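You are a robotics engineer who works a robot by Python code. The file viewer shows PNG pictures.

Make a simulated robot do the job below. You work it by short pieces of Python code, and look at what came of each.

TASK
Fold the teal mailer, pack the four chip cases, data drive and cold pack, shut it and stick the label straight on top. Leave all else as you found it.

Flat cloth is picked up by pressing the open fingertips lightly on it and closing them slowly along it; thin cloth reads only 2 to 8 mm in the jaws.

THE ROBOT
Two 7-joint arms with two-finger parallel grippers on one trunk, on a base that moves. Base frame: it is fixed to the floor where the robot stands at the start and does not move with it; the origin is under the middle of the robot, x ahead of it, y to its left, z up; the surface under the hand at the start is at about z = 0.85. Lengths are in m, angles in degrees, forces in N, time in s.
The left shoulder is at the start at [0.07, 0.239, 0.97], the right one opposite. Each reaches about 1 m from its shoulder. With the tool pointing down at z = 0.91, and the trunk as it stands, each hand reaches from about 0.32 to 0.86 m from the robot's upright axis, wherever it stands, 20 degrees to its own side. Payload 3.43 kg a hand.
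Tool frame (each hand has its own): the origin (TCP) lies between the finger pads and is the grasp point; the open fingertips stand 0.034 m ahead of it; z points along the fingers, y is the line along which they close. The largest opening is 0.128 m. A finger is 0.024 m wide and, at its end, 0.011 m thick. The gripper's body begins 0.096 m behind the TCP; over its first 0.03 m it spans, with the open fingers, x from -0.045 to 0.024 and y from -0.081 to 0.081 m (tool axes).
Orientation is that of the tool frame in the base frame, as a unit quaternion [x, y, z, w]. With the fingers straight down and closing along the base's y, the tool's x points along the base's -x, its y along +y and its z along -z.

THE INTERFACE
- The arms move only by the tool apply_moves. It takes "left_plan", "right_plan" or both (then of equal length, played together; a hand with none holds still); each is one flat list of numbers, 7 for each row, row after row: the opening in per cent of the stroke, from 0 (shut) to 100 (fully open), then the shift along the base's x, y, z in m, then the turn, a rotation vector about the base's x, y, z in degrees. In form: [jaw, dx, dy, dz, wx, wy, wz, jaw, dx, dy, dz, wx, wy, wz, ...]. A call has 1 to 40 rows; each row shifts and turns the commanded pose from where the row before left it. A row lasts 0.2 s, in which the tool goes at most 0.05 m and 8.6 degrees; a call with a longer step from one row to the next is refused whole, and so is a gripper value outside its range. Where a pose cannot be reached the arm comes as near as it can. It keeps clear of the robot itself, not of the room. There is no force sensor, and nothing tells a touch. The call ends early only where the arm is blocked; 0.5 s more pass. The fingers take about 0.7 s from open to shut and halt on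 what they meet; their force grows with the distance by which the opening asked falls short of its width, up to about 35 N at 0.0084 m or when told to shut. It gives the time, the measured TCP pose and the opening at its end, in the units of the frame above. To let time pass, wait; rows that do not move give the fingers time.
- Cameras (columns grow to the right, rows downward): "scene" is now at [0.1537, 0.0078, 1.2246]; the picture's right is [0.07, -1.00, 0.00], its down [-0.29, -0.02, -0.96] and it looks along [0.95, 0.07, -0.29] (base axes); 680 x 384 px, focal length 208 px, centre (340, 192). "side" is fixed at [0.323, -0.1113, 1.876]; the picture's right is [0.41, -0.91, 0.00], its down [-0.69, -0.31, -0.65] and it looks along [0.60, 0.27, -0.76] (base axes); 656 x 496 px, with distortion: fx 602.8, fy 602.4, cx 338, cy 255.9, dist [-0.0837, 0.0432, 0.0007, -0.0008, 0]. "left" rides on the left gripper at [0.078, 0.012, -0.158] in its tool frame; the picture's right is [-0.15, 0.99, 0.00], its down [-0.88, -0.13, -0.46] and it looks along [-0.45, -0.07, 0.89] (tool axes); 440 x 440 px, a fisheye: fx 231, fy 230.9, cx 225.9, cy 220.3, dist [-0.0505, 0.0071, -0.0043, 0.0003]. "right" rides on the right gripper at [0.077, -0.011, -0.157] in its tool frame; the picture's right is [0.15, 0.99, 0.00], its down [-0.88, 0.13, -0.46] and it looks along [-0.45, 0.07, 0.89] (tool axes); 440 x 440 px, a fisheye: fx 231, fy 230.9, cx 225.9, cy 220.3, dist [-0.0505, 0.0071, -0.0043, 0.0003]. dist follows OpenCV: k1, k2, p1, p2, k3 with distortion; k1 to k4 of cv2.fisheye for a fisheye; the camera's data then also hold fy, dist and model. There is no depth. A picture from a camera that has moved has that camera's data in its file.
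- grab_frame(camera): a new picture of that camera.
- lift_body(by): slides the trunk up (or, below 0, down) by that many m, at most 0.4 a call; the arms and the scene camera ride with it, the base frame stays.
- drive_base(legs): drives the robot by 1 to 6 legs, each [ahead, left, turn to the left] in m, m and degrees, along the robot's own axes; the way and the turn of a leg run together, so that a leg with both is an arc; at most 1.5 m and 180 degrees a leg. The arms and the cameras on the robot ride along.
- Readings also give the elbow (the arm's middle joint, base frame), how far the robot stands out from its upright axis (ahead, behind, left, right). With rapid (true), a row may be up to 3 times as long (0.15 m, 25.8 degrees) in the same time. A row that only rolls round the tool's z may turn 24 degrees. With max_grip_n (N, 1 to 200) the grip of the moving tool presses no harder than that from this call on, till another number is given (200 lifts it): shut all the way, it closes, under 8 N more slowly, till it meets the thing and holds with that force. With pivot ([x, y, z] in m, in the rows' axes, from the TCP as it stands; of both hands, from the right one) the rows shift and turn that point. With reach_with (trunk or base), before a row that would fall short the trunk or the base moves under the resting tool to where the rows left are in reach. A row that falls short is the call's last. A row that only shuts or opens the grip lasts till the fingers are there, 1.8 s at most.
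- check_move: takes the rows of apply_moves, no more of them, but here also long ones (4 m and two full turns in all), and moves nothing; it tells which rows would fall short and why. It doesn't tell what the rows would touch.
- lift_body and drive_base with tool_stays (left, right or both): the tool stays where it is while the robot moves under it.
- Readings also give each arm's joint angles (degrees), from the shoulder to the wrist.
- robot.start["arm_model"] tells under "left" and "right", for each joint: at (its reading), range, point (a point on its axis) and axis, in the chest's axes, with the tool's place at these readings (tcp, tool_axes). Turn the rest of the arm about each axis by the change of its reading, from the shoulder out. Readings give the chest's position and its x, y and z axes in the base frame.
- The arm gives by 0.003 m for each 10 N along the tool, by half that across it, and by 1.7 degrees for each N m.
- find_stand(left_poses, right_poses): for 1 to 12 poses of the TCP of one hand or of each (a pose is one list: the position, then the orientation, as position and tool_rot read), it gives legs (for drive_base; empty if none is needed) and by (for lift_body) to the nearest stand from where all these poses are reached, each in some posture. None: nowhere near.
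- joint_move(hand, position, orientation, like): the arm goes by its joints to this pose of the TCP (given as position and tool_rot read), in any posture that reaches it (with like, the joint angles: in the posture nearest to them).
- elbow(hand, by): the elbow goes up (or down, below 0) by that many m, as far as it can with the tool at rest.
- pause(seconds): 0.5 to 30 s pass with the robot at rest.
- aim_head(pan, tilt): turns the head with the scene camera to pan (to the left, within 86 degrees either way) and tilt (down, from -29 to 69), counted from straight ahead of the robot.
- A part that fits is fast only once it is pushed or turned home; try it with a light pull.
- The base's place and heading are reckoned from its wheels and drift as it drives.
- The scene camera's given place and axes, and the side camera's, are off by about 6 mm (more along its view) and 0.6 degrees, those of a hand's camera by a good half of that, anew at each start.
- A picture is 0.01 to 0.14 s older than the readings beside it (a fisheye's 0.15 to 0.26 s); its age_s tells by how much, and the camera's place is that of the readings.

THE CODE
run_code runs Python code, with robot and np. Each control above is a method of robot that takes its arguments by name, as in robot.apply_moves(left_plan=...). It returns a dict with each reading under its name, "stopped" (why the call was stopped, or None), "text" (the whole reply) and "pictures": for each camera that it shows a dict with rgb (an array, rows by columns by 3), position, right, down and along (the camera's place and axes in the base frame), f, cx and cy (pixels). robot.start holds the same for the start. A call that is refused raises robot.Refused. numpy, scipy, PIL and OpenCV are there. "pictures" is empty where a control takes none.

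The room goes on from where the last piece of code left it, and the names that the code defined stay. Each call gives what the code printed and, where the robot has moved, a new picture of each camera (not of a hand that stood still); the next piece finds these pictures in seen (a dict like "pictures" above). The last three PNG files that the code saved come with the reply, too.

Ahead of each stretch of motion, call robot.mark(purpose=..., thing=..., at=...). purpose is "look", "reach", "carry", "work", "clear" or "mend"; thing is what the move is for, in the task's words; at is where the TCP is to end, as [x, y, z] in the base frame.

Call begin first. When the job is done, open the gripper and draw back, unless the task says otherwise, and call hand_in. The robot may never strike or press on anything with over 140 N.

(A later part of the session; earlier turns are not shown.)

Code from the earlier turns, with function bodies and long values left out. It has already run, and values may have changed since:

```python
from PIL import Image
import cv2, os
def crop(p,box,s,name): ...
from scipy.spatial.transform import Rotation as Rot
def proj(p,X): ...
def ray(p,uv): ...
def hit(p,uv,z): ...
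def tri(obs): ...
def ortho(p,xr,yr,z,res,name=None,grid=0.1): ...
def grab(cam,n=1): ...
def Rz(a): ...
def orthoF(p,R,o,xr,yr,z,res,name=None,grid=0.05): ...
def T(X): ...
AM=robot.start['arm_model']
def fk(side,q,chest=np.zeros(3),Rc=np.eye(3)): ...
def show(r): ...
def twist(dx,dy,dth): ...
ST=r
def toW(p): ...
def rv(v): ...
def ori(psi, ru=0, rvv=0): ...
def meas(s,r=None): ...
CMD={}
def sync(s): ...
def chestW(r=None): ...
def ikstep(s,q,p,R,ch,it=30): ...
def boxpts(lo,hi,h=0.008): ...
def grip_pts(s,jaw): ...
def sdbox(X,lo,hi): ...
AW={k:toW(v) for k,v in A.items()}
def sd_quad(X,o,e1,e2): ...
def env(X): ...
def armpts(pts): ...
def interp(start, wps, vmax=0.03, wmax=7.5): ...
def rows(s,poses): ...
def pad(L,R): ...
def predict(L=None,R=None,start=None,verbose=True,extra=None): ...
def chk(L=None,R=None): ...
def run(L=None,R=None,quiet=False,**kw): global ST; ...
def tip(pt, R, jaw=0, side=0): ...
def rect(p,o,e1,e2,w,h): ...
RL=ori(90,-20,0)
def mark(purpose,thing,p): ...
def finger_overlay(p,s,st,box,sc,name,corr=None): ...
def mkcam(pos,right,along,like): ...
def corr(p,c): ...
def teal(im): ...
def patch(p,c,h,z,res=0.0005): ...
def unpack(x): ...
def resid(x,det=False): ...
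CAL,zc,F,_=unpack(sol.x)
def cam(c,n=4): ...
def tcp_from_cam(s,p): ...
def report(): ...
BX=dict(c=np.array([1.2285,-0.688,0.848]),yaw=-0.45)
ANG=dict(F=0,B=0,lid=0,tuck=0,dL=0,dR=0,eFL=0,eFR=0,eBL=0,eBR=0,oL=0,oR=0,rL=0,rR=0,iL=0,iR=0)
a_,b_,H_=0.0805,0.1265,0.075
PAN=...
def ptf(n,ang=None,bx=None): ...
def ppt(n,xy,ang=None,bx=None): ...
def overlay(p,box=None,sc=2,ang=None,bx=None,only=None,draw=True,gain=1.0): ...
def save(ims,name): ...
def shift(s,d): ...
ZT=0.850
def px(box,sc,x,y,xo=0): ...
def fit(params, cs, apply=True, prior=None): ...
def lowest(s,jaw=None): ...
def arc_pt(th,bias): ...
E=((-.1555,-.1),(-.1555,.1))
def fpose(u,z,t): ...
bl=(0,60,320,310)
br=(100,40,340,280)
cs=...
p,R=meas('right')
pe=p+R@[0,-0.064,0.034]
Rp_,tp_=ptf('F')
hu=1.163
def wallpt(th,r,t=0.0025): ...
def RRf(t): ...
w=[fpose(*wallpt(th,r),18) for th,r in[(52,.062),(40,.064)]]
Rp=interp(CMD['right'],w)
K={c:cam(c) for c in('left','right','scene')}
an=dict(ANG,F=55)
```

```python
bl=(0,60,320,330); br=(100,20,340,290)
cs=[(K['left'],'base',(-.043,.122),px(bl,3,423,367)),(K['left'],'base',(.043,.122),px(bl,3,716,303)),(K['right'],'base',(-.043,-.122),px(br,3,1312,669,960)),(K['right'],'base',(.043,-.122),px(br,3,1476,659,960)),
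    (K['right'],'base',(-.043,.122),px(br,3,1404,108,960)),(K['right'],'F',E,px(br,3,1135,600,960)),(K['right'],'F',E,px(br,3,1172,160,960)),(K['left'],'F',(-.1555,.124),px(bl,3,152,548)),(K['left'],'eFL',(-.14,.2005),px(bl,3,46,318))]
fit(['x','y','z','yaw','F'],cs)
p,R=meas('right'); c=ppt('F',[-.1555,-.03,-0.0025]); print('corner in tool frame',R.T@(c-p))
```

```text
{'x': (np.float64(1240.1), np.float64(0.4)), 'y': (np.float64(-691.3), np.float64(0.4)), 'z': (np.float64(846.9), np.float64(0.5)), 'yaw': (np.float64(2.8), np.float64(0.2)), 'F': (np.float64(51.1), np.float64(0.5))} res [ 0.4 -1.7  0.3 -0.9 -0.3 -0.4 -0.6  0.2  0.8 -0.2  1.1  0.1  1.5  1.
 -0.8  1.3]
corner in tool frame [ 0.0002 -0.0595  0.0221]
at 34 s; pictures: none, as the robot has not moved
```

```python
cl=CMD['left'][0]; hl=np.array([1.283,-0.603,0.8475])
Lp=interp(CMD['left'],[(cl+[0.004,0,0.016],None,58,1),(tip(hl+[0,0,0.017],RL),None,31,2),(tip(hl,RL),None,31,2)])
hu=1.162
w=[(None,None,None,4)]+[fpose(*wallpt(th,r),t) for th,r,t in[(55,.062,18),(72,.061,18),(90,.06,15),(108,.06,12),(125,.06,9),(140,.06,6)]]
Rp=interp(CMD['right'],w); predict(Lp,Rp)
mark('work','teal mailer front wall',Rp[-1][0])
run(Lp,Rp)
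K={c:cam(c) for c in('left','right','scene')}
an=dict(ANG,F=140)
save([overlay(K['left'],(0,60,320,330),3,an),overlay(K['right'],(60,20,300,290),3,an)],'a.png')
```

```text
rows 10 close: {'larm:sign': (0.041, 4), 'hands': (0.05, 9), 'rhand-larm': (0.051, 9)}
  left q [  85.   22. -108.   95. -109.   54. -145.] elbow [ 1.409 -0.218  1.214] ikerr 0.0001
  right q [  87.   20. -101.   73.  -90.   72.  -83.] elbow [ 0.912 -0.748  1.235] ikerr 0.0
t 36.4
  left p [ 1.2842 -0.5939  0.8888] dev [ 1.2 -2.5  9.4] cam [ 1.3 -1.4 10.2] deg [-0.3 -0.2  0.2] open 0.0392 q [  86   22 -107   96 -109   55 -144] el [ 1.41 -0.22  1.22]
  right p [ 1.2655 -0.7243  0.9361] dev [-0.8  0.6  5.9] cam [-1.6  0.   4.5] deg [0.2 0.7 0. ] open 0.1277 q [  88   20 -100   74  -90   73  -83] el [ 0.91 -0.75  1.24]
at 36 s; pictures: scene, right, left, side, a.png
```

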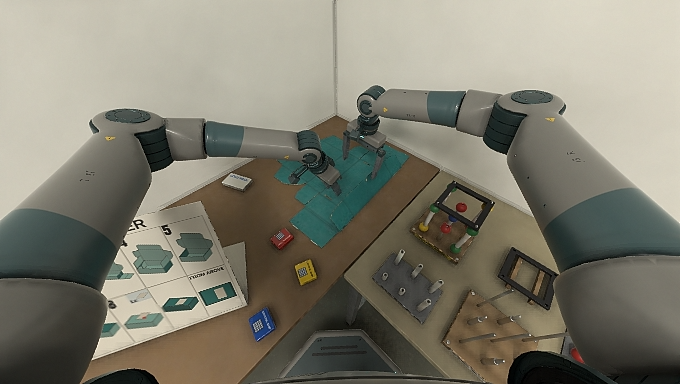

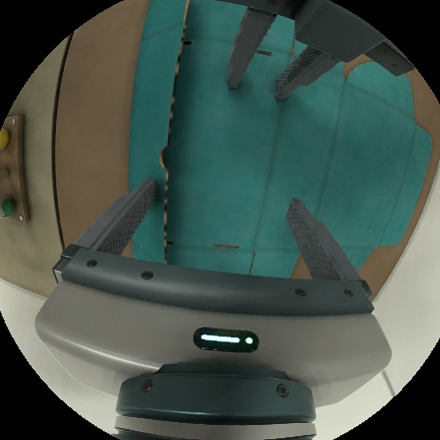

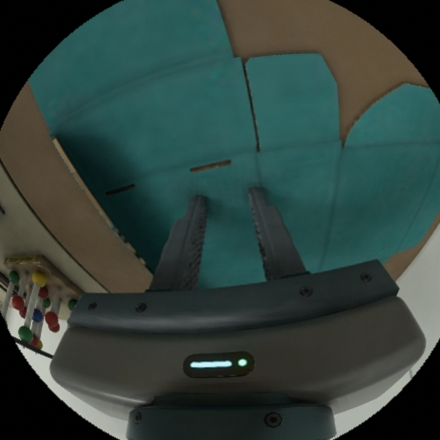

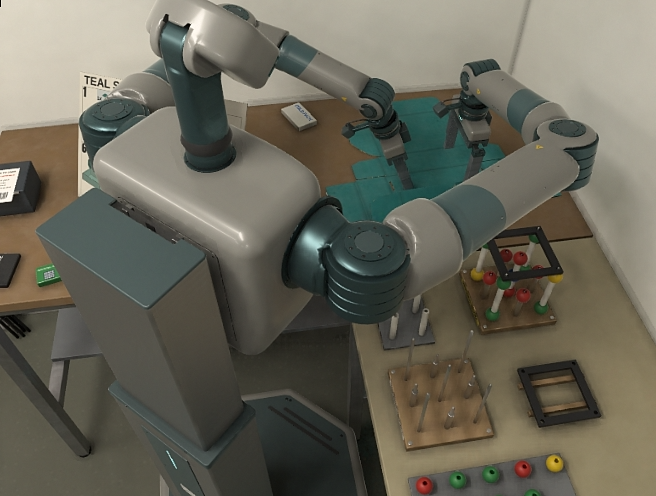

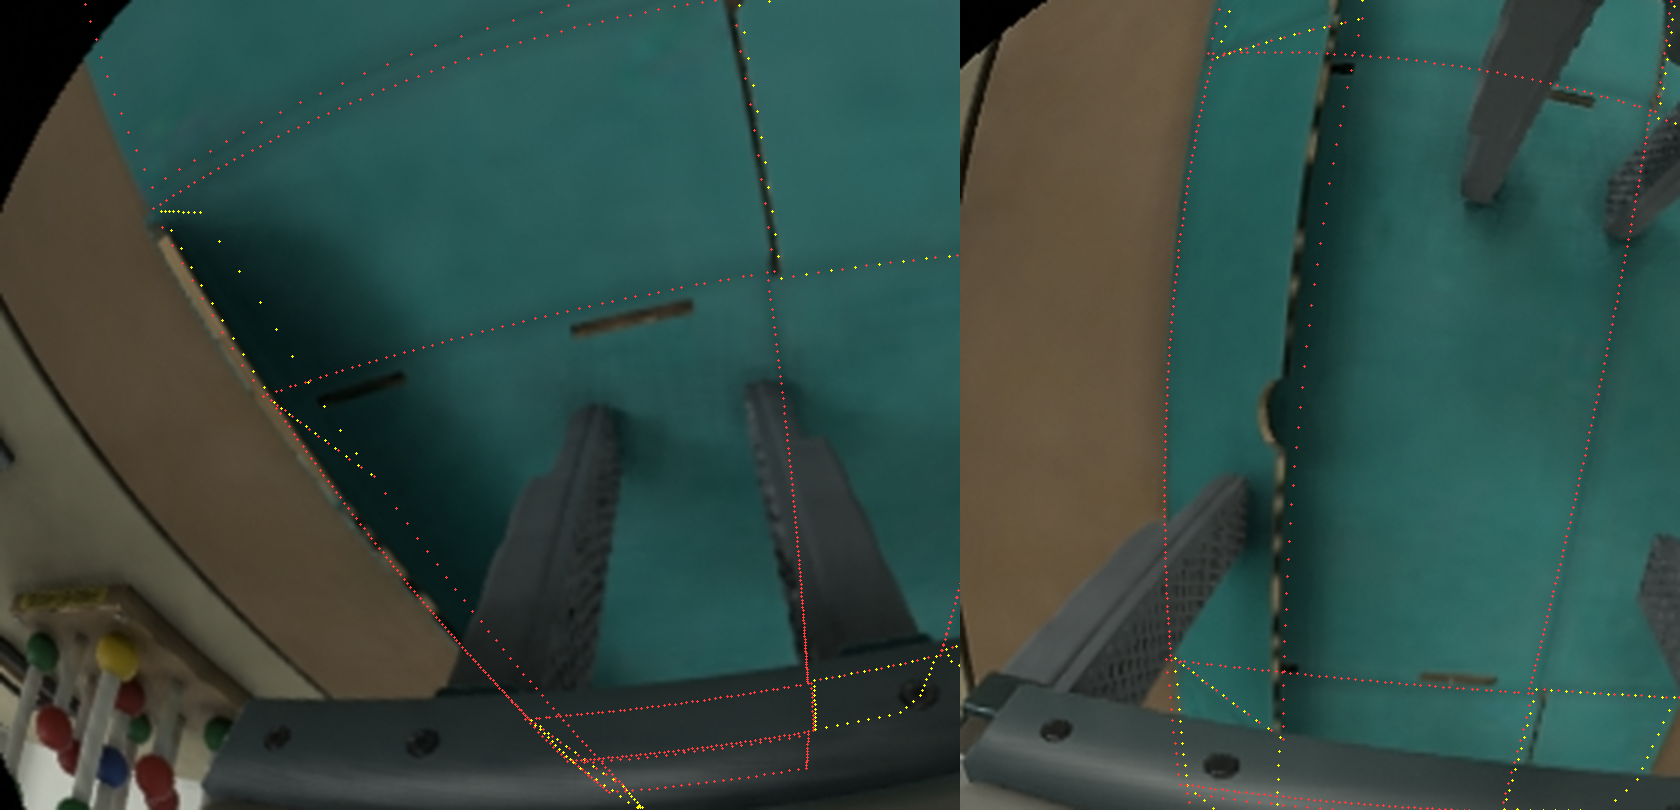

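```python
bl=(0,60,320,330); br=(60,20,300,290)
cs=[(K['left'],'base',(-.043,.122),px(bl,3,361,389)),(K['left'],'base',(.043,.122),px(bl,3,632,318)),(K['right'],'base',(.043,-.122),px(br,3,1458,679,960)),
    (K['right'],'base',(-.0265,-.122),px(br,3,1297,668,960)),(K['right'],'base',(-.0265,.122),px(br,3,1353,69,960)),(K['right'],'F',E,px(br,3,1283,600,960)),(K['right'],'F',E,px(br,3,1318,160,960)),(K['left'],'F',E,px(bl,3,436,603))]
ANG['F']=135
fit(['x','y','z','yaw','F'],cs)
p,R=meas('right'); pe=p+R@[0,-0.064,0.034]; Rp_,tp_=ptf('F'); print('pad edge in wall frame',Rp_.T@(pe-tp_), ppt('base',[-a_,-0.03]))
```

```text
{'x': (np.float64(1242.0), np.float64(0.4)), 'y': (np.float64(-692.4), np.float64(0.5)), 'z': (np.float64(849.0), np.float64(0.7)), 'yaw': (np.float64(4.1), np.float64(0.2)), 'F': (np.float64(135.7), np.float64(0.4))} res [ 0.1 -0.6 -0.5 -0.5 -0.1  1.2  0.3  1.   0.2 -0.4  0.3  0.2 -0.4]
pad edge in wall frame [-0.143  -0.0322 -0.0051] [ 1.1638 -0.728   0.849 ]
at 36 s; pictures: none, as the robot has not moved
```

```python
hu=1.1635
def RRf(t): return rv([0,0,4])@ori(90,0,-t)
w=[fpose(*wallpt(th,r),t) for th,r,t in[(155,.062,5),(169,.062,4),(169,.062,4),(169,.062,4),(148,.063,4),(125,.063,4),(102,.063,4),(80,.064,4),(62,.066,4)]]
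Rp=interp(CMD['right'],w); predict(None,Rp)
mark('work','teal mailer front wall',Rp[2][0])
run(None,Rp)
K={c:cam(c) for c in('left','right','scene')}
an=dict(ANG,F=80)
save([overlay(K['left'],(0,60,320,330),3,an),overlay(K['right'],(100,20,340,290),3,an)],'a.png')
```

```text
rows 9 close: {'larm:sign': (0.04, 0), 'hands': (0.034, 3), 'rhand-larm': (0.046, 3)}
  right q [  89.   30. -102.   88.  -91.   74.  -79.] elbow [ 0.849 -0.778  1.25 ] ikerr 0.0
t 38.7
  left p [ 1.2843 -0.5935  0.8888] dev [ 1.3 -2.1  9.4] cam [ 1.  -0.8  9.2] deg [-0.4 -0.1  0.2] open 0.0392 q [  86   22 -107   96 -109   55 -145] el [ 1.41 -0.22  1.22]
  right p [ 1.1912 -0.7233  0.9491] dev [-0.4  0.4  4.4] cam [-1.3  0.   1.7] deg [ 0.1 -0.2 -0. ] open 0.1277 q [  90   30 -102   89  -90   74  -78] el [ 0.84 -0.78  1.26]
at 39 s; pictures: scene, right, side, a.png
```

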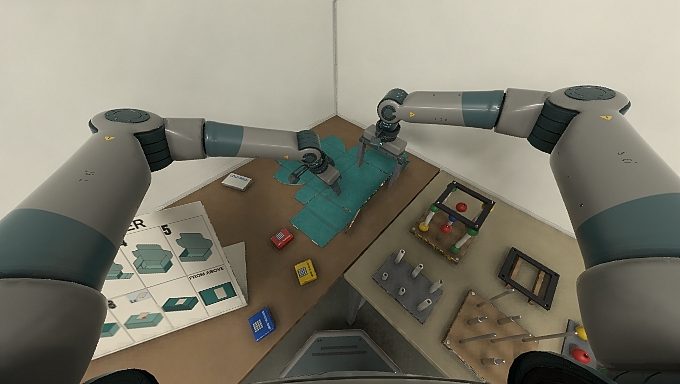

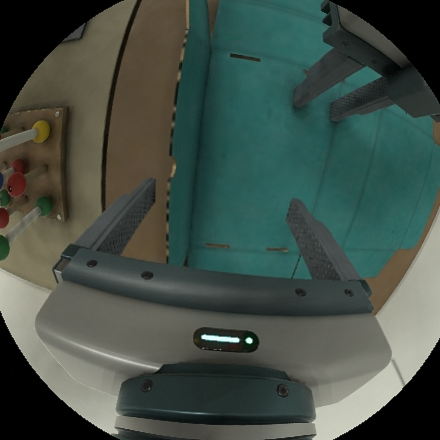

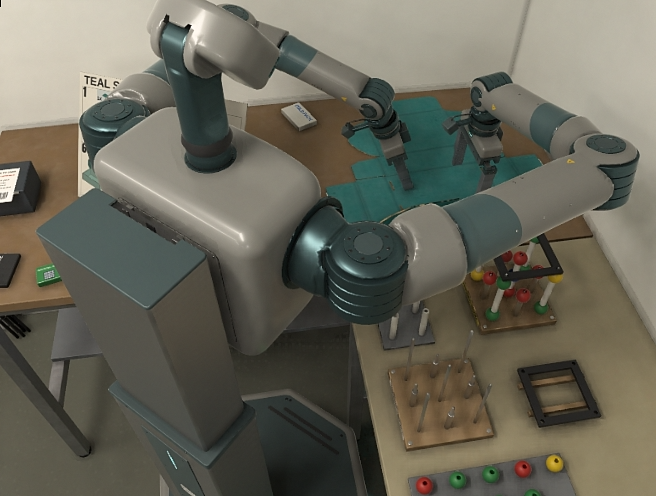

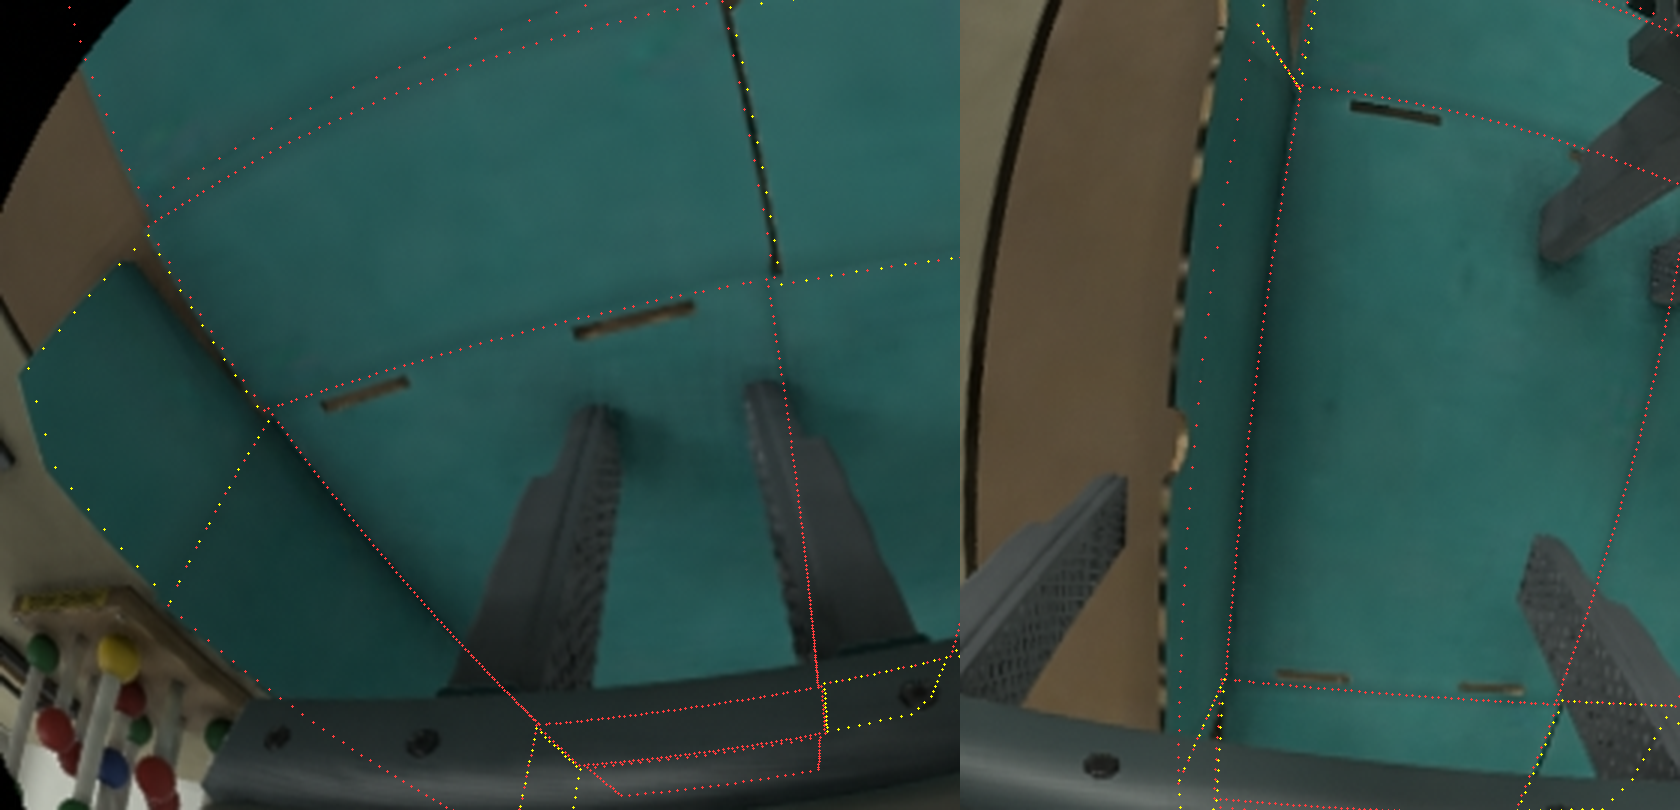

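```python
bl=(0,60,320,330); br=(100,20,340,290)
cs=[(K['left'],'base',(-.043,.122),px(bl,3,365,394)),(K['left'],'base',(.043,.122),px(bl,3,634,320)),(K['right'],'base',(.043,-.122),px(br,3,1491,688,960)),
    (K['right'],'base',(-.043,-.122),px(br,3,1313,677,960)),(K['right'],'base',(-.043,.122),px(br,3,1396,112,960)),(K['right'],'F',E,px(br,3,1169,600,960)),(K['right'],'F',E,px(br,3,1203,160,960)),(K['left'],'F',E,px(bl,3,220,664)),
    (K['left'],'eFL',(-.14,.2005),px(bl,3,19,377)),(K['left'],'eFL',(-.151,.177),px(bl,3,46,470))]
ANG['F']=76
fit(['x','y','z','yaw','F','eFL'],cs)
save([overlay(K['scene'],(260,110,440,260),6)],'a.png')
K['side']=cam('side'); save([overlay(K['side'],(300,80,600,280),4)],'b.png')
```

```text
{'x': (np.float64(1242.9), np.float64(0.4)), 'y': (np.float64(-692.3), np.float64(0.4)), 'z': (np.float64(849.2), np.float64(0.5)), 'yaw': (np.float64(4.6), np.float64(0.1)), 'F': (np.float64(74.6), np.float64(0.5)), 'eFL': (np.float64(-2.6), np.float64(2.0))} res [-1.  -0.7 -1.1 -0.2  0.4  1.4  0.1  1.   1.4 -0.2  1.  -0.6 -1.7  0.1
  0.1  0.   0.5]
at 39 s; pictures: a.png, b.png
```

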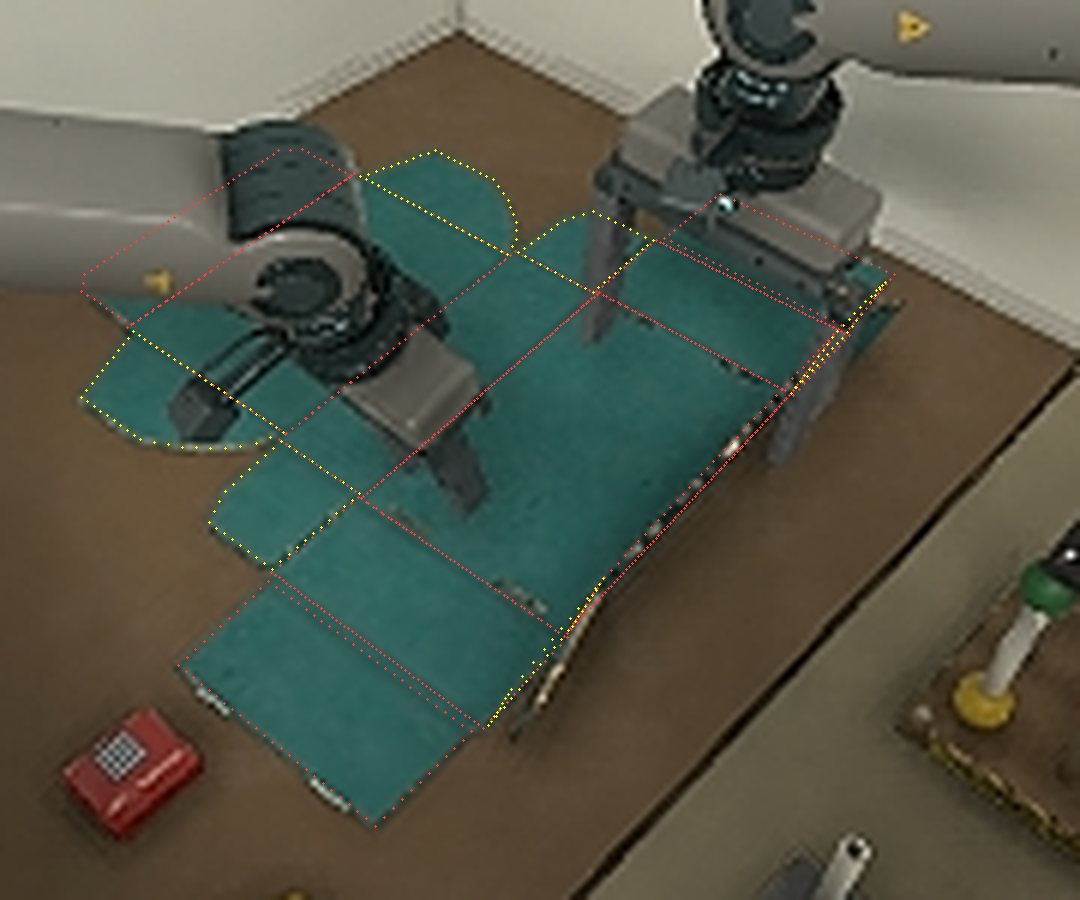

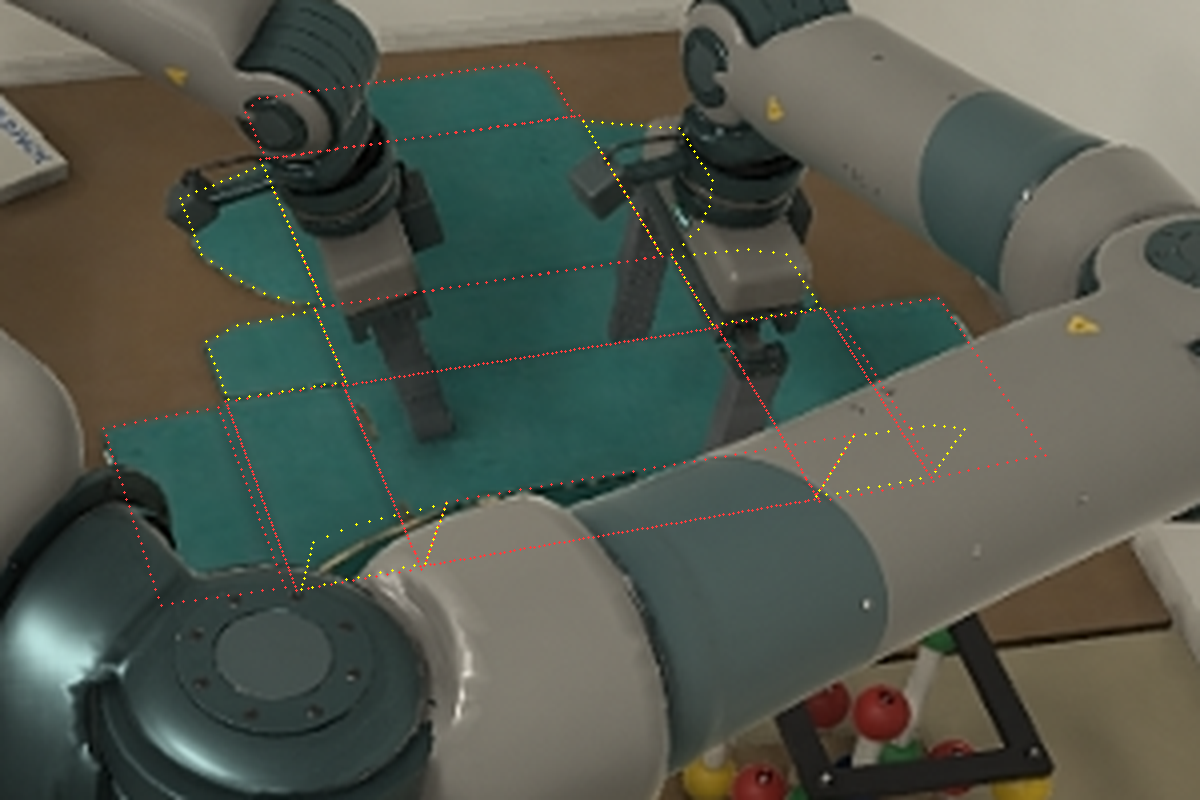

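```python
ANG.update(eFL=-16,eFR=-16)
BX['c'][2]=0.8505   # mid-plane of the card
def sd_poly(P2,V):
    V=np.asarray(V); d=np.full(len(P2),1e9); ins=np.zeros(len(P2),bool)
    for i in range(len(V)):
        a=V[i];b=V[(i+1)%len(V)]; e=b-a; t=np.clip((P2-a)@e/(e@e),0,1); d=np.minimum(d,np.linalg.norm(P2-a-t[:,None]*e,axis=1))
        c=((a[1]>P2[:,1])!=(b[1]>P2[:,1]))&(P2[:,0]<(b[0]-a[0])*(P2[:,1]-a[1])/(b[1]-a[1]+1e-12)+a[0]); ins^=c
    return np.where(ins,0,d)
def panels_sd(an=None,bx=None,only=None):
    tf={n:ptf(n,an,bx) for n in (only or PAN)}
    def f(X):
        o={}
        for n,(R,t) in tf.items():
            Q=(X-t)@R; o[n]=np.hypot(sd_poly(Q[:,:2],PAN[n][3]),Q[:,2])-0.0015
        return o
    return f
def Bp(x,y,z=0): return Rz(np.radians(BX['yaw']))@np.array([x,y,z])+BX['c']
def BR(R): return Rz(np.radians(BX['yaw']))@R
def hookR(beta,alpha):
    b,a=np.radians([beta,alpha]); h=np.array([-np.sin(b),-np.cos(b),0]); z=h*np.cos(a)+[0,0,-np.sin(a)]; x=h*np.sin(a)+[0,0,np.cos(a)]
    return BR(np.stack([x,np.cross(z,x),z],1))
def W(pt,R,jaw=0,side=0,n=None):
    w=(tip(pt,R,jaw,side),R,jaw); return w+(n,) if n else w
def smooth_rot(s,start,Rend,roll,n):
    # orientations from start to Rend: shortest swing of z plus a roll of the given sign about z
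    R0=start; z0=R0[:,2]; z1=Rend[:,2]; ax=np.cross(z0,z1); ang=np.arctan2(np.linalg.norm(ax),z0@z1); ax=ax/max(np.linalg.norm(ax),1e-9)
    Rs=Rot.from_rotvec(ax*ang).as_matrix()@R0; M=Rs.T@Rend; ph=np.arctan2(M[1,0],M[0,0])
    if roll>0 and ph<0: ph+=2*np.pi
    if roll<0 and ph>0: ph-=2*np.pi
    return ax*ang,ph
R_pre=hookR(20,50); p_pre=Bp(0.175,0.185,0.095)
sw,ph=smooth_rot('left',CMD['left'][1],R_pre,0,0); print(np.degrees(sw),np.degrees(ph))
def travel(start,p1,R1,j1,roll=0,lift=0.0,n=None,wmax=8.3,vmax=0.04):
    p0,R0,j0=start; sw,ph=smooth_rot(None,R0,R1,roll,0); t0=p0+R0[:,2]*0.034; t1=p1+R1[:,2]*0.034
    n=n or int(np.ceil(max(np.degrees(np.hypot(np.linalg.norm(sw),ph))/wmax,(np.linalg.norm(t1-t0)+2.5*lift)/vmax,1)))
    out=[]
    for k in range(1,n+1):
        s=k/n; R=Rot.from_rotvec(sw*s).as_matrix()@R0@Rz(ph*s); t=t0+(t1-t0)*s+[0,0,lift*np.sin(np.pi*s)]
        out.append((t-R[:,2]*0.034,R,j0+(j1-j0)*s))
    return out
up=interp(CMD['left'],[(CMD['left'][0]+[0.01,0.01,0.03],None,25,1),(CMD['left'][0]+[0.04,0.03,0.06],None,20,1)])
for roll in(1,-1):
    Lp=up+travel(up[-1],tip(p_pre,R_pre),R_pre,0,roll)
    Lp2=interp(Lp[-1],[W(Bp(0.172,0.168,0.045),hookR(17,40)),W(Bp(0.166,0.14,0.02),hookR(15,28)),W(Bp(0.155,0.09,0.015),hookR(15,22))])
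    st_=predict(Lp); st2=predict(Lp2,start=st_)
```

```text
[-18.7889   9.3816  -3.4146] -166.4736675883661
rows 26 close: {'larm:sign': (0.057, 0), 'hands': (0.058, 0)}
  left q [ 150.  -23. -147.  144. -164.   44. -172.] elbow [ 1.055 -0.314  1.583] ikerr 0.379
rows 6 close: {'lbody:table': (0.022, 5)}
  left q [ 131.  -21. -147.  136. -164.   68. -172.] elbow [ 1.135 -0.391  1.467] ikerr 0.3882
rows 23 close: {'larm:sign': (0.007, 22), 'hands': (0.058, 0)}
  left q [ 75.  53. -86. 104. -91.  45. -14.] elbow [1.446 0.01  1.191] ikerr 0.0
rows 6 close: {'larm:sign': (-0.069, 3), 'lbody:table': (0.022, 5)}
  left q [ 49.  43. -73.  89. -73.  15. -49.] elbow [ 1.398 -0.018  1.05 ] ikerr 0.0001
at 39 s; pictures: none, as the robot has not moved
```

```python
def swivel(s,q,p,R,step=6,nmax=40,ch=None):
    ch=ch or chestW(); q0,e,_=ikstep(s,q,p,R,ch,100); rng=np.array(AM[s]['range']); out=[]
    if e>1e-3: print('no ik',e); return []
    for sg in(1,-1):
        q=q0.copy(); prev=None; seq=[]
        for k in range(nmax):
            t,Rt,pts,ax=fk(s,q,*ch); J=np.vstack([np.cross(ax,t-pts).T,ax.T]); nv=np.linalg.svd(J)[2][-1]
            if prev is None: nv=nv*np.sign(np.cross(ax,pts[3]-pts)[:3,2]@nv[:3])*sg
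            elif nv@prev<0: nv=-nv
            prev=nv; q2=q+nv*step
            if (q2<rng[:,0]).any() or (q2>rng[:,1]).any(): break
            q,e,pts=ikstep(s,q2,p,R,ch)
            if e>1e-3: break
            seq.append(q.copy())
        out=out+seq if sg==1 else seq[::-1]+[q0]+out
    res=[]
    for q in out:
        pts=fk(s,q,*ch)[2]; ap,ar=armpts(pts); c={k:(v-ar).min() for k,v in env(ap).items()}; k=min(c,key=c.get); res.append((q,pts[3],k,c[k]))
    return res
def show_sw(res,every=3):
    for q,el,k,c in res[::every]: print('  ',np.round(q).astype(int),el.round(2),k,round(c,3))
Rh=hookR(15,22); ph_=tip(Bp(0.155,0.09,0.015),Rh)
show_sw(swivel('left',[49,43,-73,89,-73,15,-49],ph_,Rh)); print()
show_sw(swivel('left',[75,53,-86,104,-91,45,-14],tip(p_pre,R_pre),R_pre))
```

```text
[  32  -21   41   89 -147   98  -82] [ 1.1  -0.29  0.93] sign 0.042
   [  28  -15   30   89 -139   93  -74] [ 1.12 -0.25  0.9 ] sign 0.015
   [  24   -8   20   89 -131   86  -67] [ 1.14 -0.21  0.89] sign -0.027
   [  22   -1   10   89 -124   78  -61] [ 1.16 -0.16  0.88] sign -0.06
   [  22    8   -1   89 -117   69  -56] [ 1.2  -0.12  0.88] sign -0.062
   [  22   16  -11   89 -110   60  -52] [ 1.24 -0.08  0.89] sign -0.071
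   [  25   23  -22   89 -104   51  -48] [ 1.27 -0.05  0.91] sign -0.069
   [ 29  30 -34  89 -98  41 -45] [ 1.31 -0.03  0.94] sign -0.063
   [ 34  36 -46  89 -92  32 -44] [ 1.34 -0.02  0.97] sign -0.058
   [ 41  40 -58  89 -85  24 -44] [ 1.37 -0.01  1.01] sign -0.056
   [ 47  42 -69  89 -77  17 -47] [ 1.39 -0.02  1.04] sign -0.054
   [ 53  43 -79  89 -65  12 -54] [ 1.41 -0.02  1.07] sign -0.054
   [ 57  44 -85  89 -53   9 -64] [ 1.42 -0.03  1.08] sign -0.054
   [ 60  44 -89  89 -40   7 -75] [ 1.42 -0.03  1.09] sign -0.055
   [ 61  44 -92  89 -27   6 -87] [ 1.42 -0.03  1.1 ] sign -0.055
   [ 63  44 -95  89 -14   6 -99] [ 1.43 -0.04  1.11] sign -0.054
   [  64   44  -97   89   -1    6 -111] [ 1.43 -0.04  1.11] sign -0.051
   [  66   44  -99   89   13    6 -124] [ 1.43 -0.04  1.12] sign -0.047
   [  67   43 -101   89   26    6 -136] [ 1.43 -0.05  1.13] sign -0.041
   [  69   43 -104   89   39    7 -147] [ 1.43 -0.05  1.13] sign -0.034
   [  71   43 -108   89   52    9 -159] [ 1.44 -0.06  1.14] sign -0.024
   [  75   42 -114   89   65   12 -169] [ 1.44 -0.07  1.16] sign -0.01

   [  34    5    7  104 -137  115  -44] [ 1.25 -0.18  0.92] sign -0.05
   [  33   14   -2  104 -129  107  -36] [ 1.28 -0.14  0.93] sign -0.046
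   [  34   22  -11  104 -121   99  -30] [ 1.31 -0.09  0.95] sign -0.048
   [  37   30  -21  104 -115   89  -25] [ 1.35 -0.05  0.98] sign -0.046
   [  41   37  -31  104 -109   80  -21] [ 1.38 -0.03  1.02] sign -0.051
   [  47   43  -43  104 -104   71  -19] [ 1.4  -0.01  1.06] sign -0.06
   [  55   48  -56  104 -100   63  -17] [1.42 0.01 1.1 ] sign -0.069
   [ 63  51 -69 104 -96  55 -15] [1.43 0.01 1.14] sign -0.046
   [ 72  52 -82 104 -93  48 -15] [1.44 0.01 1.18] sign -0.007
   [ 81  53 -95 104 -89  41 -14] [1.45 0.01 1.22] sign 0.032
   [  90   51 -108  104  -84   34  -15] [ 1.45 -0.    1.25] sign 0.063
   [  99   49 -120  104  -78   27  -17] [ 1.45 -0.02  1.29] sign 0.084
   [ 105   46 -131  104  -69   20  -23] [ 1.45 -0.04  1.32] sign 0.096
   [ 110   43 -139  104  -58   15  -31] [ 1.44 -0.05  1.35] sign 0.101
   [ 113   40 -144  104  -45   12  -42] [ 1.44 -0.07  1.37] sign 0.104
at 39 s; pictures: none, as the robot has not moved
```

```python
def allpost(s,p,R,seeds=12,ch=None):
    rng=np.array(AM[s]['range']); rs=np.random.RandomState(0); found=[]; ch=ch or chestW()
    for k in range(seeds*4):
        q0=np.array([rs.uniform(60,130),rs.uniform(0,60),rs.uniform(-140,-60),rs.uniform(40,110),rs.uniform(-160,160),rs.uniform(-100,100),rs.uniform(-160,160)])
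        q,e,pts=ikstep(s,q0,p,R,ch,60)
        if e<1e-3:
            ap,ar=armpts(pts); c={k:(v-ar).min() for k,v in env(ap).items()}; kk=min(c,key=c.get); found.append((q,pts[3],kk,c[kk]))
    return sorted(found,key=lambda a:-a[3])
for be,al,pt in[(15,22,(0.155,0.09,0.015)),(25,25,(0.16,0.10,0.015)),(35,25,(0.16,0.115,0.015)),(15,30,(0.155,0.10,0.015))]:
    Rh=hookR(be,al); ph_=tip(Bp(*pt),Rh); print(be,al,'wrist',ph_-Rh[:,2]*0.236)
    res=swivel('left',[75,42,-114,89,-115,-12,11],ph_,Rh); show_sw([r_ for r_ in res if r_[1][2]>1.15],2)
```

```text
15 22 wrist [ 1.4351 -0.3438  0.9666]
   [  74   42 -112   89 -119  -11   14] [ 1.44 -0.06  1.15] sign -0.014
   [  76   41 -117   89 -111  -13    8] [ 1.44 -0.07  1.17] sign -0.004
   [  80   39 -123   89 -104  -17    4] [ 1.44 -0.08  1.18] sign 0.01
   [  84   37 -130   89  -97  -22    1] [ 1.44 -0.1   1.2 ] sign 0.026
   [  88   34 -138   89  -92  -27    0] [ 1.44 -0.12  1.22] sign 0.036
   [  91   30 -146   89  -87  -33    0] [ 1.44 -0.15  1.24] sign 0.046
25 25 wrist [ 1.4794 -0.3503  0.9796]
   [  78   40 -117   82 -161  -21   55] [ 1.44 -0.08  1.18] sign 0.005
   [  81   39 -122   82 -153  -22   49] [ 1.44 -0.09  1.19] sign 0.015
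   [  83   38 -126   82 -144  -24   42] [ 1.44 -0.1   1.2 ] sign 0.025
   [  86   36 -131   82 -136  -26   37] [ 1.44 -0.11  1.21] sign 0.036
   [  88   34 -137   82 -128  -28   31] [ 1.44 -0.12  1.23] sign 0.048
   [  91   32 -143   82 -120  -32   27] [ 1.44 -0.14  1.24] sign 0.057
35 25 wrist [ 1.5168 -0.3536  0.9796]
   [  83   37 -127   74 -160  -37   54] [ 1.44 -0.11  1.2 ] sign 0.023
   [  86   35 -133   74 -152  -38   49] [ 1.44 -0.12  1.21] sign 0.035
   [  88   33 -139   74 -144  -40   44] [ 1.44 -0.13  1.22] sign 0.047
   [  90   30 -145   74 -136  -43   39] [ 1.44 -0.15  1.24] sign 0.058
15 30 wrist [ 1.4314 -0.3501  1.0005]
   [  78   42 -113   93 -161   -1   58] [ 1.44 -0.06  1.18] sign 0.005
   [  78   42 -114   93 -152   -1   50] [ 1.44 -0.06  1.18] sign 0.006
   [  78   42 -114   93 -144   -2   42] [ 1.44 -0.06  1.18] sign 0.007
   [  79   42 -115   93 -135   -2   33] [ 1.45 -0.06  1.18] sign 0.008
   [  79   42 -115   93 -127   -2   25] [ 1.45 -0.07  1.18] sign 0.009
   [  80   42 -116   93 -118   -3   17] [ 1.45 -0.07  1.19] sign 0.012
   [  81   41 -118   93 -109   -4    9] [ 1.45 -0.07  1.19] sign 0.015
   [  83   41 -121   93 -101   -6    2] [ 1.45 -0.08  1.2 ] sign 0.023
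   [  86   39 -128   93  -94  -10   -2] [ 1.45 -0.09  1.22] sign 0.032
   [  90   36 -135   93  -89  -15   -3] [ 1.45 -0.11  1.24] sign 0.045
   [  94   32 -143   93  -85  -21   -2] [ 1.44 -0.14  1.26] sign 0.052
at 39 s; pictures: none, as the robot has not moved
```

```python
def chest_alt(dz=0,du=0,dv=0,dh=0):
    c,R=chestW(); return c+[du,dv,dz],Rz(np.radians(dh))@R
for dz,dh in[(0.1,0),(0.17,0),(0.1,-20),(0.17,-20)]:
  for be,al,pt in[(15,22,(0.155,0.09,0.015)),(30,25,(0.16,0.11,0.015))]:
    Rh=hookR(be,al); ph_=tip(Bp(*pt),Rh); print('dz',dz,'dh',dh,be,al)
    res=swivel('left',[75,42,-114,89,-115,-25,11],ph_,Rh,ch=chest_alt(dz,dh=dh)); show_sw([r_ for r_ in res if r_[0][2]<-85 and r_[0][0]>40],3)
```

```text
dz 0.1 dh 0 15 22
   [  55   37  -95   75 -164  -14   46] [ 1.4  -0.06  1.15] sign -0.039
   [  58   37 -100   75 -151  -15   35] [ 1.4  -0.07  1.16] sign -0.027
   [  61   37 -106   75 -137  -17   25] [ 1.41 -0.08  1.18] sign -0.014
   [  65   35 -114   75 -125  -20   17] [ 1.42 -0.09  1.19] sign 0.003
   [  70   33 -123   75 -113  -25   10] [ 1.42 -0.11  1.21] sign 0.018
   [  74   30 -134   75 -102  -31    6] [ 1.42 -0.14  1.24] sign 0.033
   [  79   26 -145   75  -92  -39    4] [ 1.42 -0.17  1.26] sign 0.045
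dz 0.1 dh 0 30 25
   [  68   34 -116   64 -164  -35   51] [ 1.42 -0.11  1.21] sign 0.023
   [  72   32 -125   64 -151  -37   44] [ 1.42 -0.13  1.22] sign 0.039
   [  75   29 -135   64 -139  -40   37] [ 1.42 -0.15  1.24] sign 0.052
   [  78   26 -145   64 -126  -44   31] [ 1.42 -0.17  1.26] sign 0.063
dz 0.17 dh 0 15 22
   [  50   31  -94   61 -163  -22   42] [ 1.37 -0.09  1.18] sign -0.028
   [  53   31 -102   61 -149  -24   33] [ 1.38 -0.1   1.19] sign -0.017
   [  57   30 -110   61 -136  -26   25] [ 1.38 -0.11  1.21] sign -0.005
   [  61   28 -119   61 -123  -30   19] [ 1.39 -0.13  1.23] sign 0.009
   [  65   26 -130   61 -111  -35   14] [ 1.39 -0.15  1.24] sign 0.022
   [  68   22 -141   61 -100  -41   11] [ 1.39 -0.18  1.26] sign 0.033
dz 0.17 dh 0 30 25
   [  60   27 -117   48 -160  -43   47] [ 1.38 -0.14  1.22] sign 0.025
   [  64   25 -127   48 -147  -45   41] [ 1.39 -0.16  1.24] sign 0.035
   [  67   22 -138   48 -135  -48   36] [ 1.38 -0.18  1.25] sign 0.044
dz 0.1 dh -20 15 22
   [  43   62  -88   89 -117  -17    1] [ 1.45 -0.09  1.19] sign 0.021
   [  50   61 -100   89 -108  -22   -4] [ 1.46 -0.11  1.21] sign 0.037
   [  59   60 -113   89 -101  -27   -8] [ 1.46 -0.13  1.23] sign 0.051
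   [  67   58 -126   89  -95  -33   -9] [ 1.47 -0.16  1.25] sign 0.065
   [  74   54 -139   89  -89  -40   -9] [ 1.47 -0.19  1.27] sign 0.075
dz 0.1 dh -20 30 25
   [  51   62  -97   80 -164  -29   44] [ 1.46 -0.11  1.21] sign 0.052
   [  58   61 -107   80 -153  -30   37] [ 1.46 -0.12  1.23] sign 0.067
   [  64   60 -118   80 -143  -32   30] [ 1.47 -0.14  1.24] sign 0.079
   [  71   58 -129   80 -133  -36   23] [ 1.47 -0.16  1.26] sign 0.091
   [  77   55 -140   80 -123  -40   18] [ 1.47 -0.19  1.28] sign 0.103
dz 0.17 dh -20 15 22
   [  40   55  -92   77 -123  -25    6] [ 1.43 -0.12  1.22] sign 0.028
   [  47   54 -103   77 -113  -29    1] [ 1.44 -0.14  1.24] sign 0.043
   [  54   53 -116   77 -104  -35   -2] [ 1.44 -0.16  1.25] sign 0.055
   [  61   50 -129   77  -96  -41   -4] [ 1.44 -0.19  1.27] sign 0.065
   [  67   46 -142   77  -89  -48   -4] [ 1.44 -0.23  1.28] sign 0.075
dz 0.17 dh -20 30 25
   [  44   55  -93   67 -163  -35   41] [ 1.44 -0.13  1.23] sign 0.055
   [  50   54 -104   67 -152  -36   34] [ 1.44 -0.15  1.25] sign 0.067
   [  55   53 -115   67 -141  -39   28] [ 1.45 -0.17  1.26] sign 0.079
   [  61   51 -127   67 -131  -42   22] [ 1.45 -0.19  1.27] sign 0.091
   [  66   48 -138   67 -120  -47   18] [ 1.45 -0.22  1.29] sign 0.1
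at 39 s; pictures: none, as the robot has not moved
```

```python
cA={c:corr(AW[c],CAL[c]) for c in('scene','left','right')}
sTR,e=tri([(cA['scene'],(202,203)),(cA['left'],(180+280/5,415/5)),(cA['right'],(300+540/5,40+612/5))]);print('sign TR',sTR,e)
sBR,e=tri([(cA['scene'],(248.5,306)),(cA['left'],(180+150/5,267/5)),(cA['right'],(300+278/5,40+288/5))]);print('sign BR',sBR,e)
sBL,e=tri([(cA['scene'],(50,376)),(cA['left'],(180+740/5,98/5)),(cA['right'],(300+655/5,40+350/5))]);print('sign BL',sBL,e)
def arm_overlay(p,sc,rad):
    im=overlay(p,None,sc,draw=False); ch=chestW()
    for s in('left','right'):
        pts=fk(s,ST[s+'_joint angles'],*ch)[2]; ap,_=armpts(pts)
        for i,c in enumerate(ap):
            d=c-p['position']; d/=np.linalg.norm(d); ax=(pts[3]-pts[1]) if i<8 else (pts[5]-pts[3]); n=np.cross(d,ax); n/=np.linalg.norm(n)
            for r_,col in((0,(255,255,0)),(rad,(255,0,0)),(-rad,(255,0,0))):
                uv=proj(p,c+n*r_)*sc; cv2.circle(im,tuple(np.round(uv).astype(int)),2,col,-1)
    return im
Image.fromarray(arm_overlay(K['scene'],2,0.06)).save('a.png');Image.fromarray(arm_overlay(K['side'],2,0.06)).save('b.png')
```

```text
sign TR [ 1.3029 -0.2397  1.1094] [0.0009, 0.0002, 0.0009]
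sign BR [ 1.1682 -0.1708  0.8465] [0.0024, 0.0016, 0.0027]
sign BL [1.3545 0.2063 0.8523] [0.0024, 0.0009, 0.0024]
at 39 s; pictures: a.png, b.png
```

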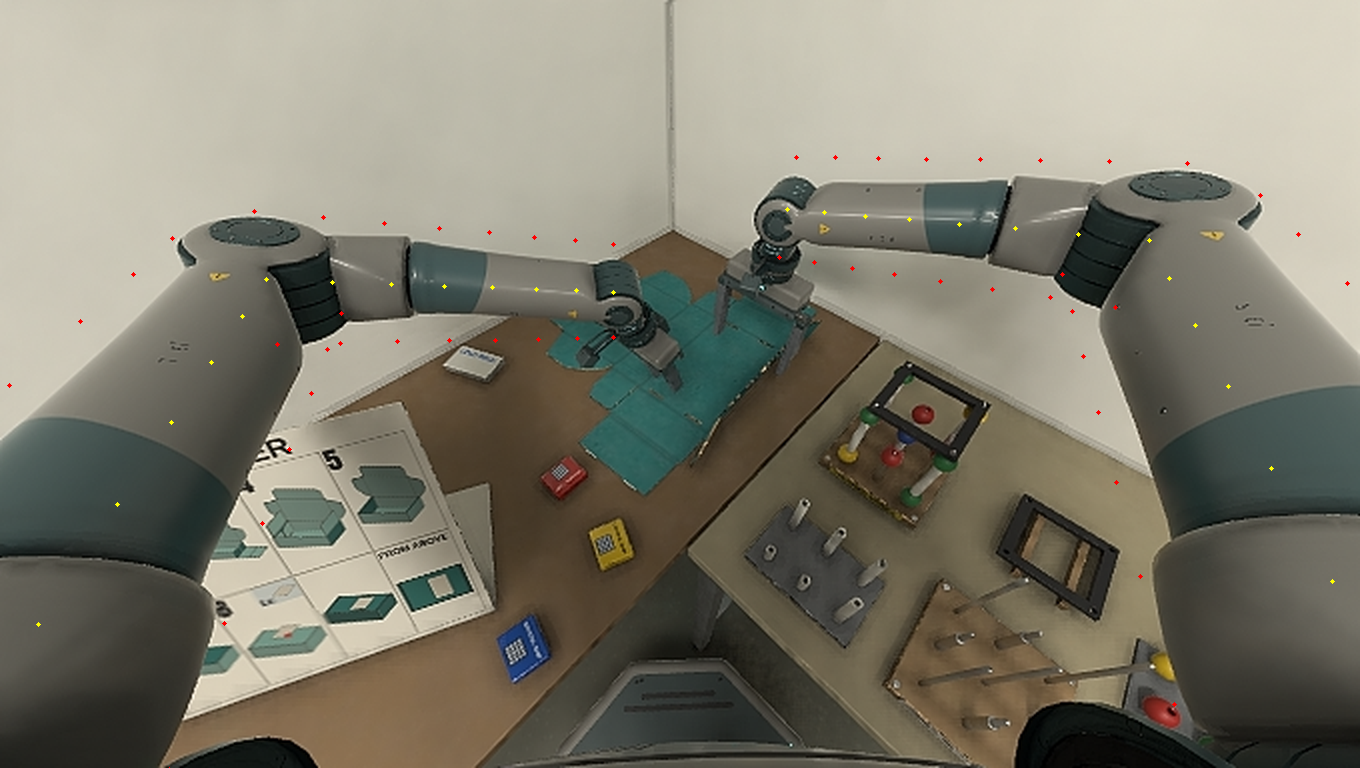

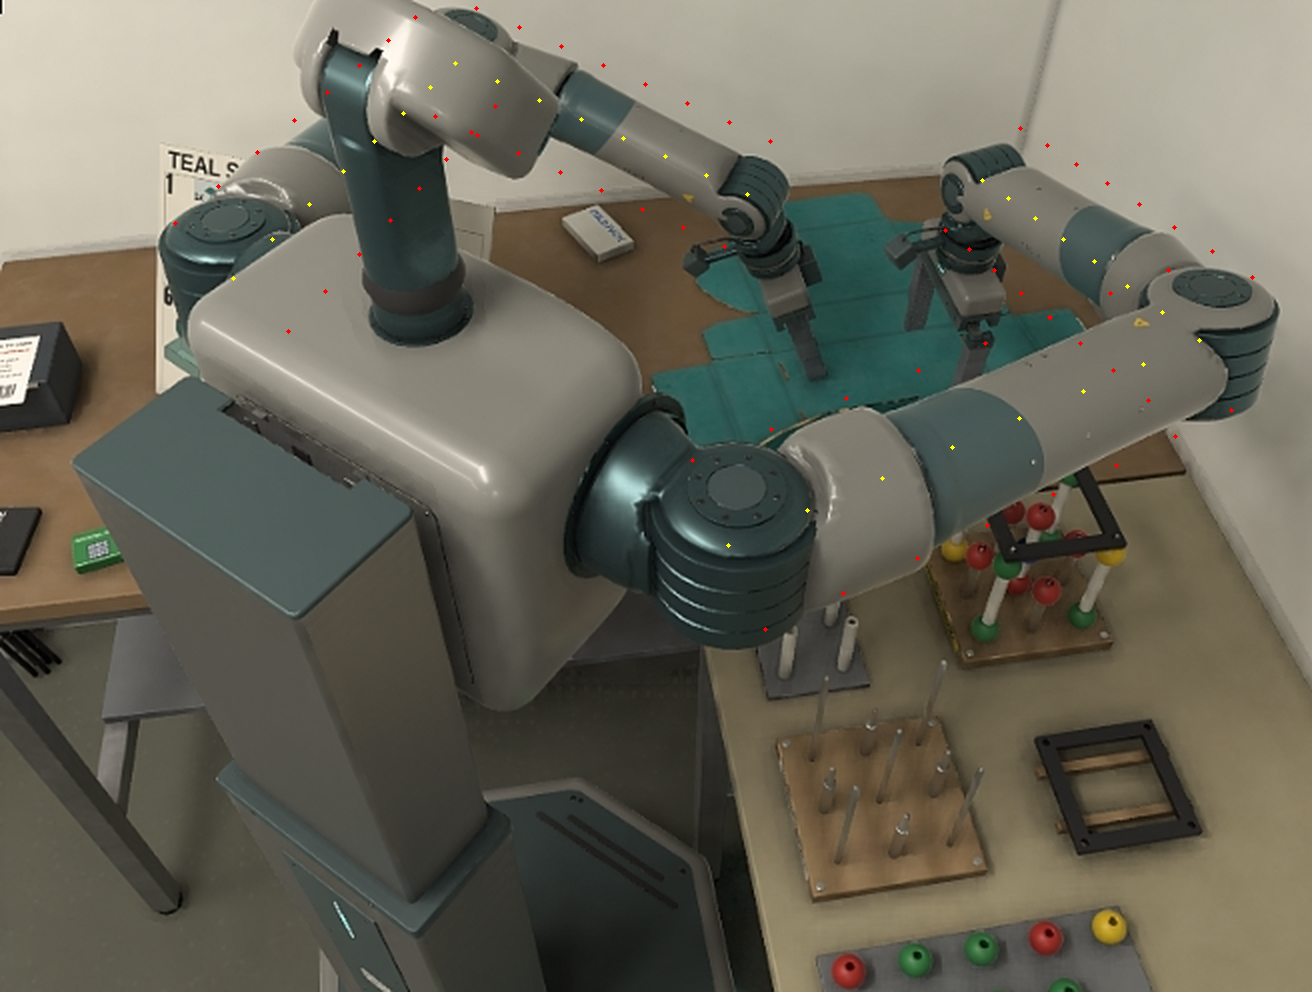

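```python
def armpts(pts):
    a=np.linspace(0,1,12)[:,None]
    return np.vstack([pts[1]+(pts[3]-pts[1])*a,pts[3]+(pts[5]-pts[3])*a]), np.r_[np.full(11,0.052),0.065,0.065,np.linspace(0.048,0.04,10),0.048]
def sideR(alpha,lam=0,beta=0):
    return BR(rv([0,lam,0])@rv([0,0,-beta])@ori(90,-(90-alpha),0))
TIPC=np.array([[x,y,0.034] for x in(-.012,.012) for y in(-.011,.011)])
def back_contact(th,r,Y,R,gap=0.0):
    # TCP such that the closed fingertip touches the outer face of the back wall at angle th
    a=np.radians(th); e=BR(np.array([np.cos(a),0,np.sin(a)])); n=BR(np.array([-np.sin(a),0,np.cos(a)]))
    c=Bp(a_,Y,0)+e*r; p=c-R[:,2]*0.034; d=((TIPC@R.T+p-c)@n).max()
    return p-n*(d+0.0015+gap)
sched=[(25,.092,.108,38,0),(40,.09,.108,38,0),(55,.085,.108,38,4),(70,.08,.107,38,12),(85,.072,.105,40,22),(100,.066,.10,44,28),(115,.062,.095,50,28),(130,.06,.09,56,25),(145,.06,.085,62,20),(160,.06,.085,66,15)]
q=np.array(ST['left_joint angles']); ch=chestW()
R0=sideR(38); pre=interp(CMD['left'],[(CMD['left'][0]+[0,0,0.03],None,20),W(Bp(0.17,0.19,0.09),sideR(50)),W(Bp(0.172,0.108,0.012),R0)])
st_=predict(pre); q=st_['left'][1]
for th,r_,Y,al,lam in sched:
    R=sideR(al,lam); p=back_contact(th,r_,Y,R); q,e,pts=ikstep('left',q,p,R,ch); ap,ar=armpts(pts)
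    gp={k:v@R.T+p for k,v in grip_pts('left',0).items()}; out={}
    for fl in(0,18):
        f=panels_sd(dict(ANG,B=th,lid=-10,dL=fl))
        for part in('body','cam'):
            d={k:v.min() for k,v in f(gp[part]).items()}; k=min(d,key=d.get); out[part+str(fl)]=(k,round(float(d[k]),3))
    print(th,np.round(q).astype(int),round(e,4),pts[3].round(2),'sign',round((env(ap)['sign']-ar).min(),3),round(env(np.vstack(list(gp.values())))['sign'].min(),3),'camz',round(gp['cam'][:,2].min()-ZT,3),out)
```

```text
rows 11 close: {'larm:sign': (-0.025, 10), 'lbody:table': (0.039, 10), 'hands': (0.046, 0)}
  left q [  69.   44.  -97.  101. -145.   26. -136.] elbow [ 1.437 -0.043  1.141] ikerr 0.0
25 [  71   45  -97  102 -144   27 -136] 0.0 [ 1.44 -0.04  1.15] sign -0.019 0.167 camz 0.053 {'body0': ('dL', 0.049), 'cam0': ('iL', 0.105), 'body18': ('dL', 0.039), 'cam18': ('iL', 0.105)}
40 [  72   45  -96  105 -143   30 -135] 0.0 [ 1.44 -0.04  1.16] sign -0.011 0.156 camz 0.073 {'body0': ('dL', 0.03), 'cam0': ('iL', 0.109), 'body18': ('dL', 0.02), 'cam18': ('iL', 0.109)}
55 [  73   45  -96  107 -139   30 -134] 0.0 [ 1.44 -0.04  1.17] sign -0.004 0.147 camz 0.085 {'body0': ('dL', 0.01), 'cam0': ('dL', 0.106), 'body18': ('dL', 0.006), 'cam18': ('dL', 0.11)}
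70 [  75   45  -97  107 -131   26 -133] 0.0 [ 1.44 -0.04  1.17] sign 0.003 0.138 camz 0.09 {'body0': ('dL', -0.001), 'cam0': ('dL', 0.105), 'body18': ('dL', 0.003), 'cam18': ('dL', 0.109)}
85 [  79   44 -104  105 -114   19 -139] 0.0001 [ 1.45 -0.06  1.19] sign 0.025 0.136 camz 0.09 {'body0': ('dL', 0.003), 'cam0': ('dL', 0.102), 'body18': ('dL', 0.001), 'cam18': ('dL', 0.11)}
100 [  85   41 -110  101  -90   15 -154] 0.0 [ 1.45 -0.08  1.22] sign 0.052 0.139 camz 0.095 {'body0': ('dL', -0.001), 'cam0': ('dL', 0.102), 'body18': ('dL', 0.012), 'cam18': ('iL', 0.114)}
115 [  86   38 -110   99  -82   22 -159] 0.0001 [ 1.45 -0.1   1.22] sign 0.063 0.144 camz 0.109 {'body0': ('dL', 0.019), 'cam0': ('dL', 0.109), 'body18': ('dL', 0.038), 'cam18': ('iL', 0.121)}
130 [  89   33 -112   98  -83   27 -157] 0.0001 [ 1.44 -0.14  1.24] sign 0.076 0.153 camz 0.122 {'body0': ('dL', 0.044), 'cam0': ('dL', 0.121), 'body18': ('dL', 0.062), 'cam18': ('iL', 0.128)}
145 [  92   28 -115   96  -85   32 -153] 0.0001 [ 1.43 -0.18  1.26] sign 0.092 0.167 camz 0.135 {'body0': ('dL', 0.071), 'cam0': ('dL', 0.136), 'body18': ('dL', 0.082), 'cam18': ('iL', 0.137)}
160 [  94   23 -119   96  -89   34 -147] 0.0 [ 1.42 -0.21  1.27] sign 0.099 0.178 camz 0.138 {'body0': ('dL', 0.093), 'cam0': ('iL', 0.137), 'body18': ('dL', 0.101), 'cam18': ('iL', 0.137)}
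at 39 s; pictures: none, as the robot has not moved
```

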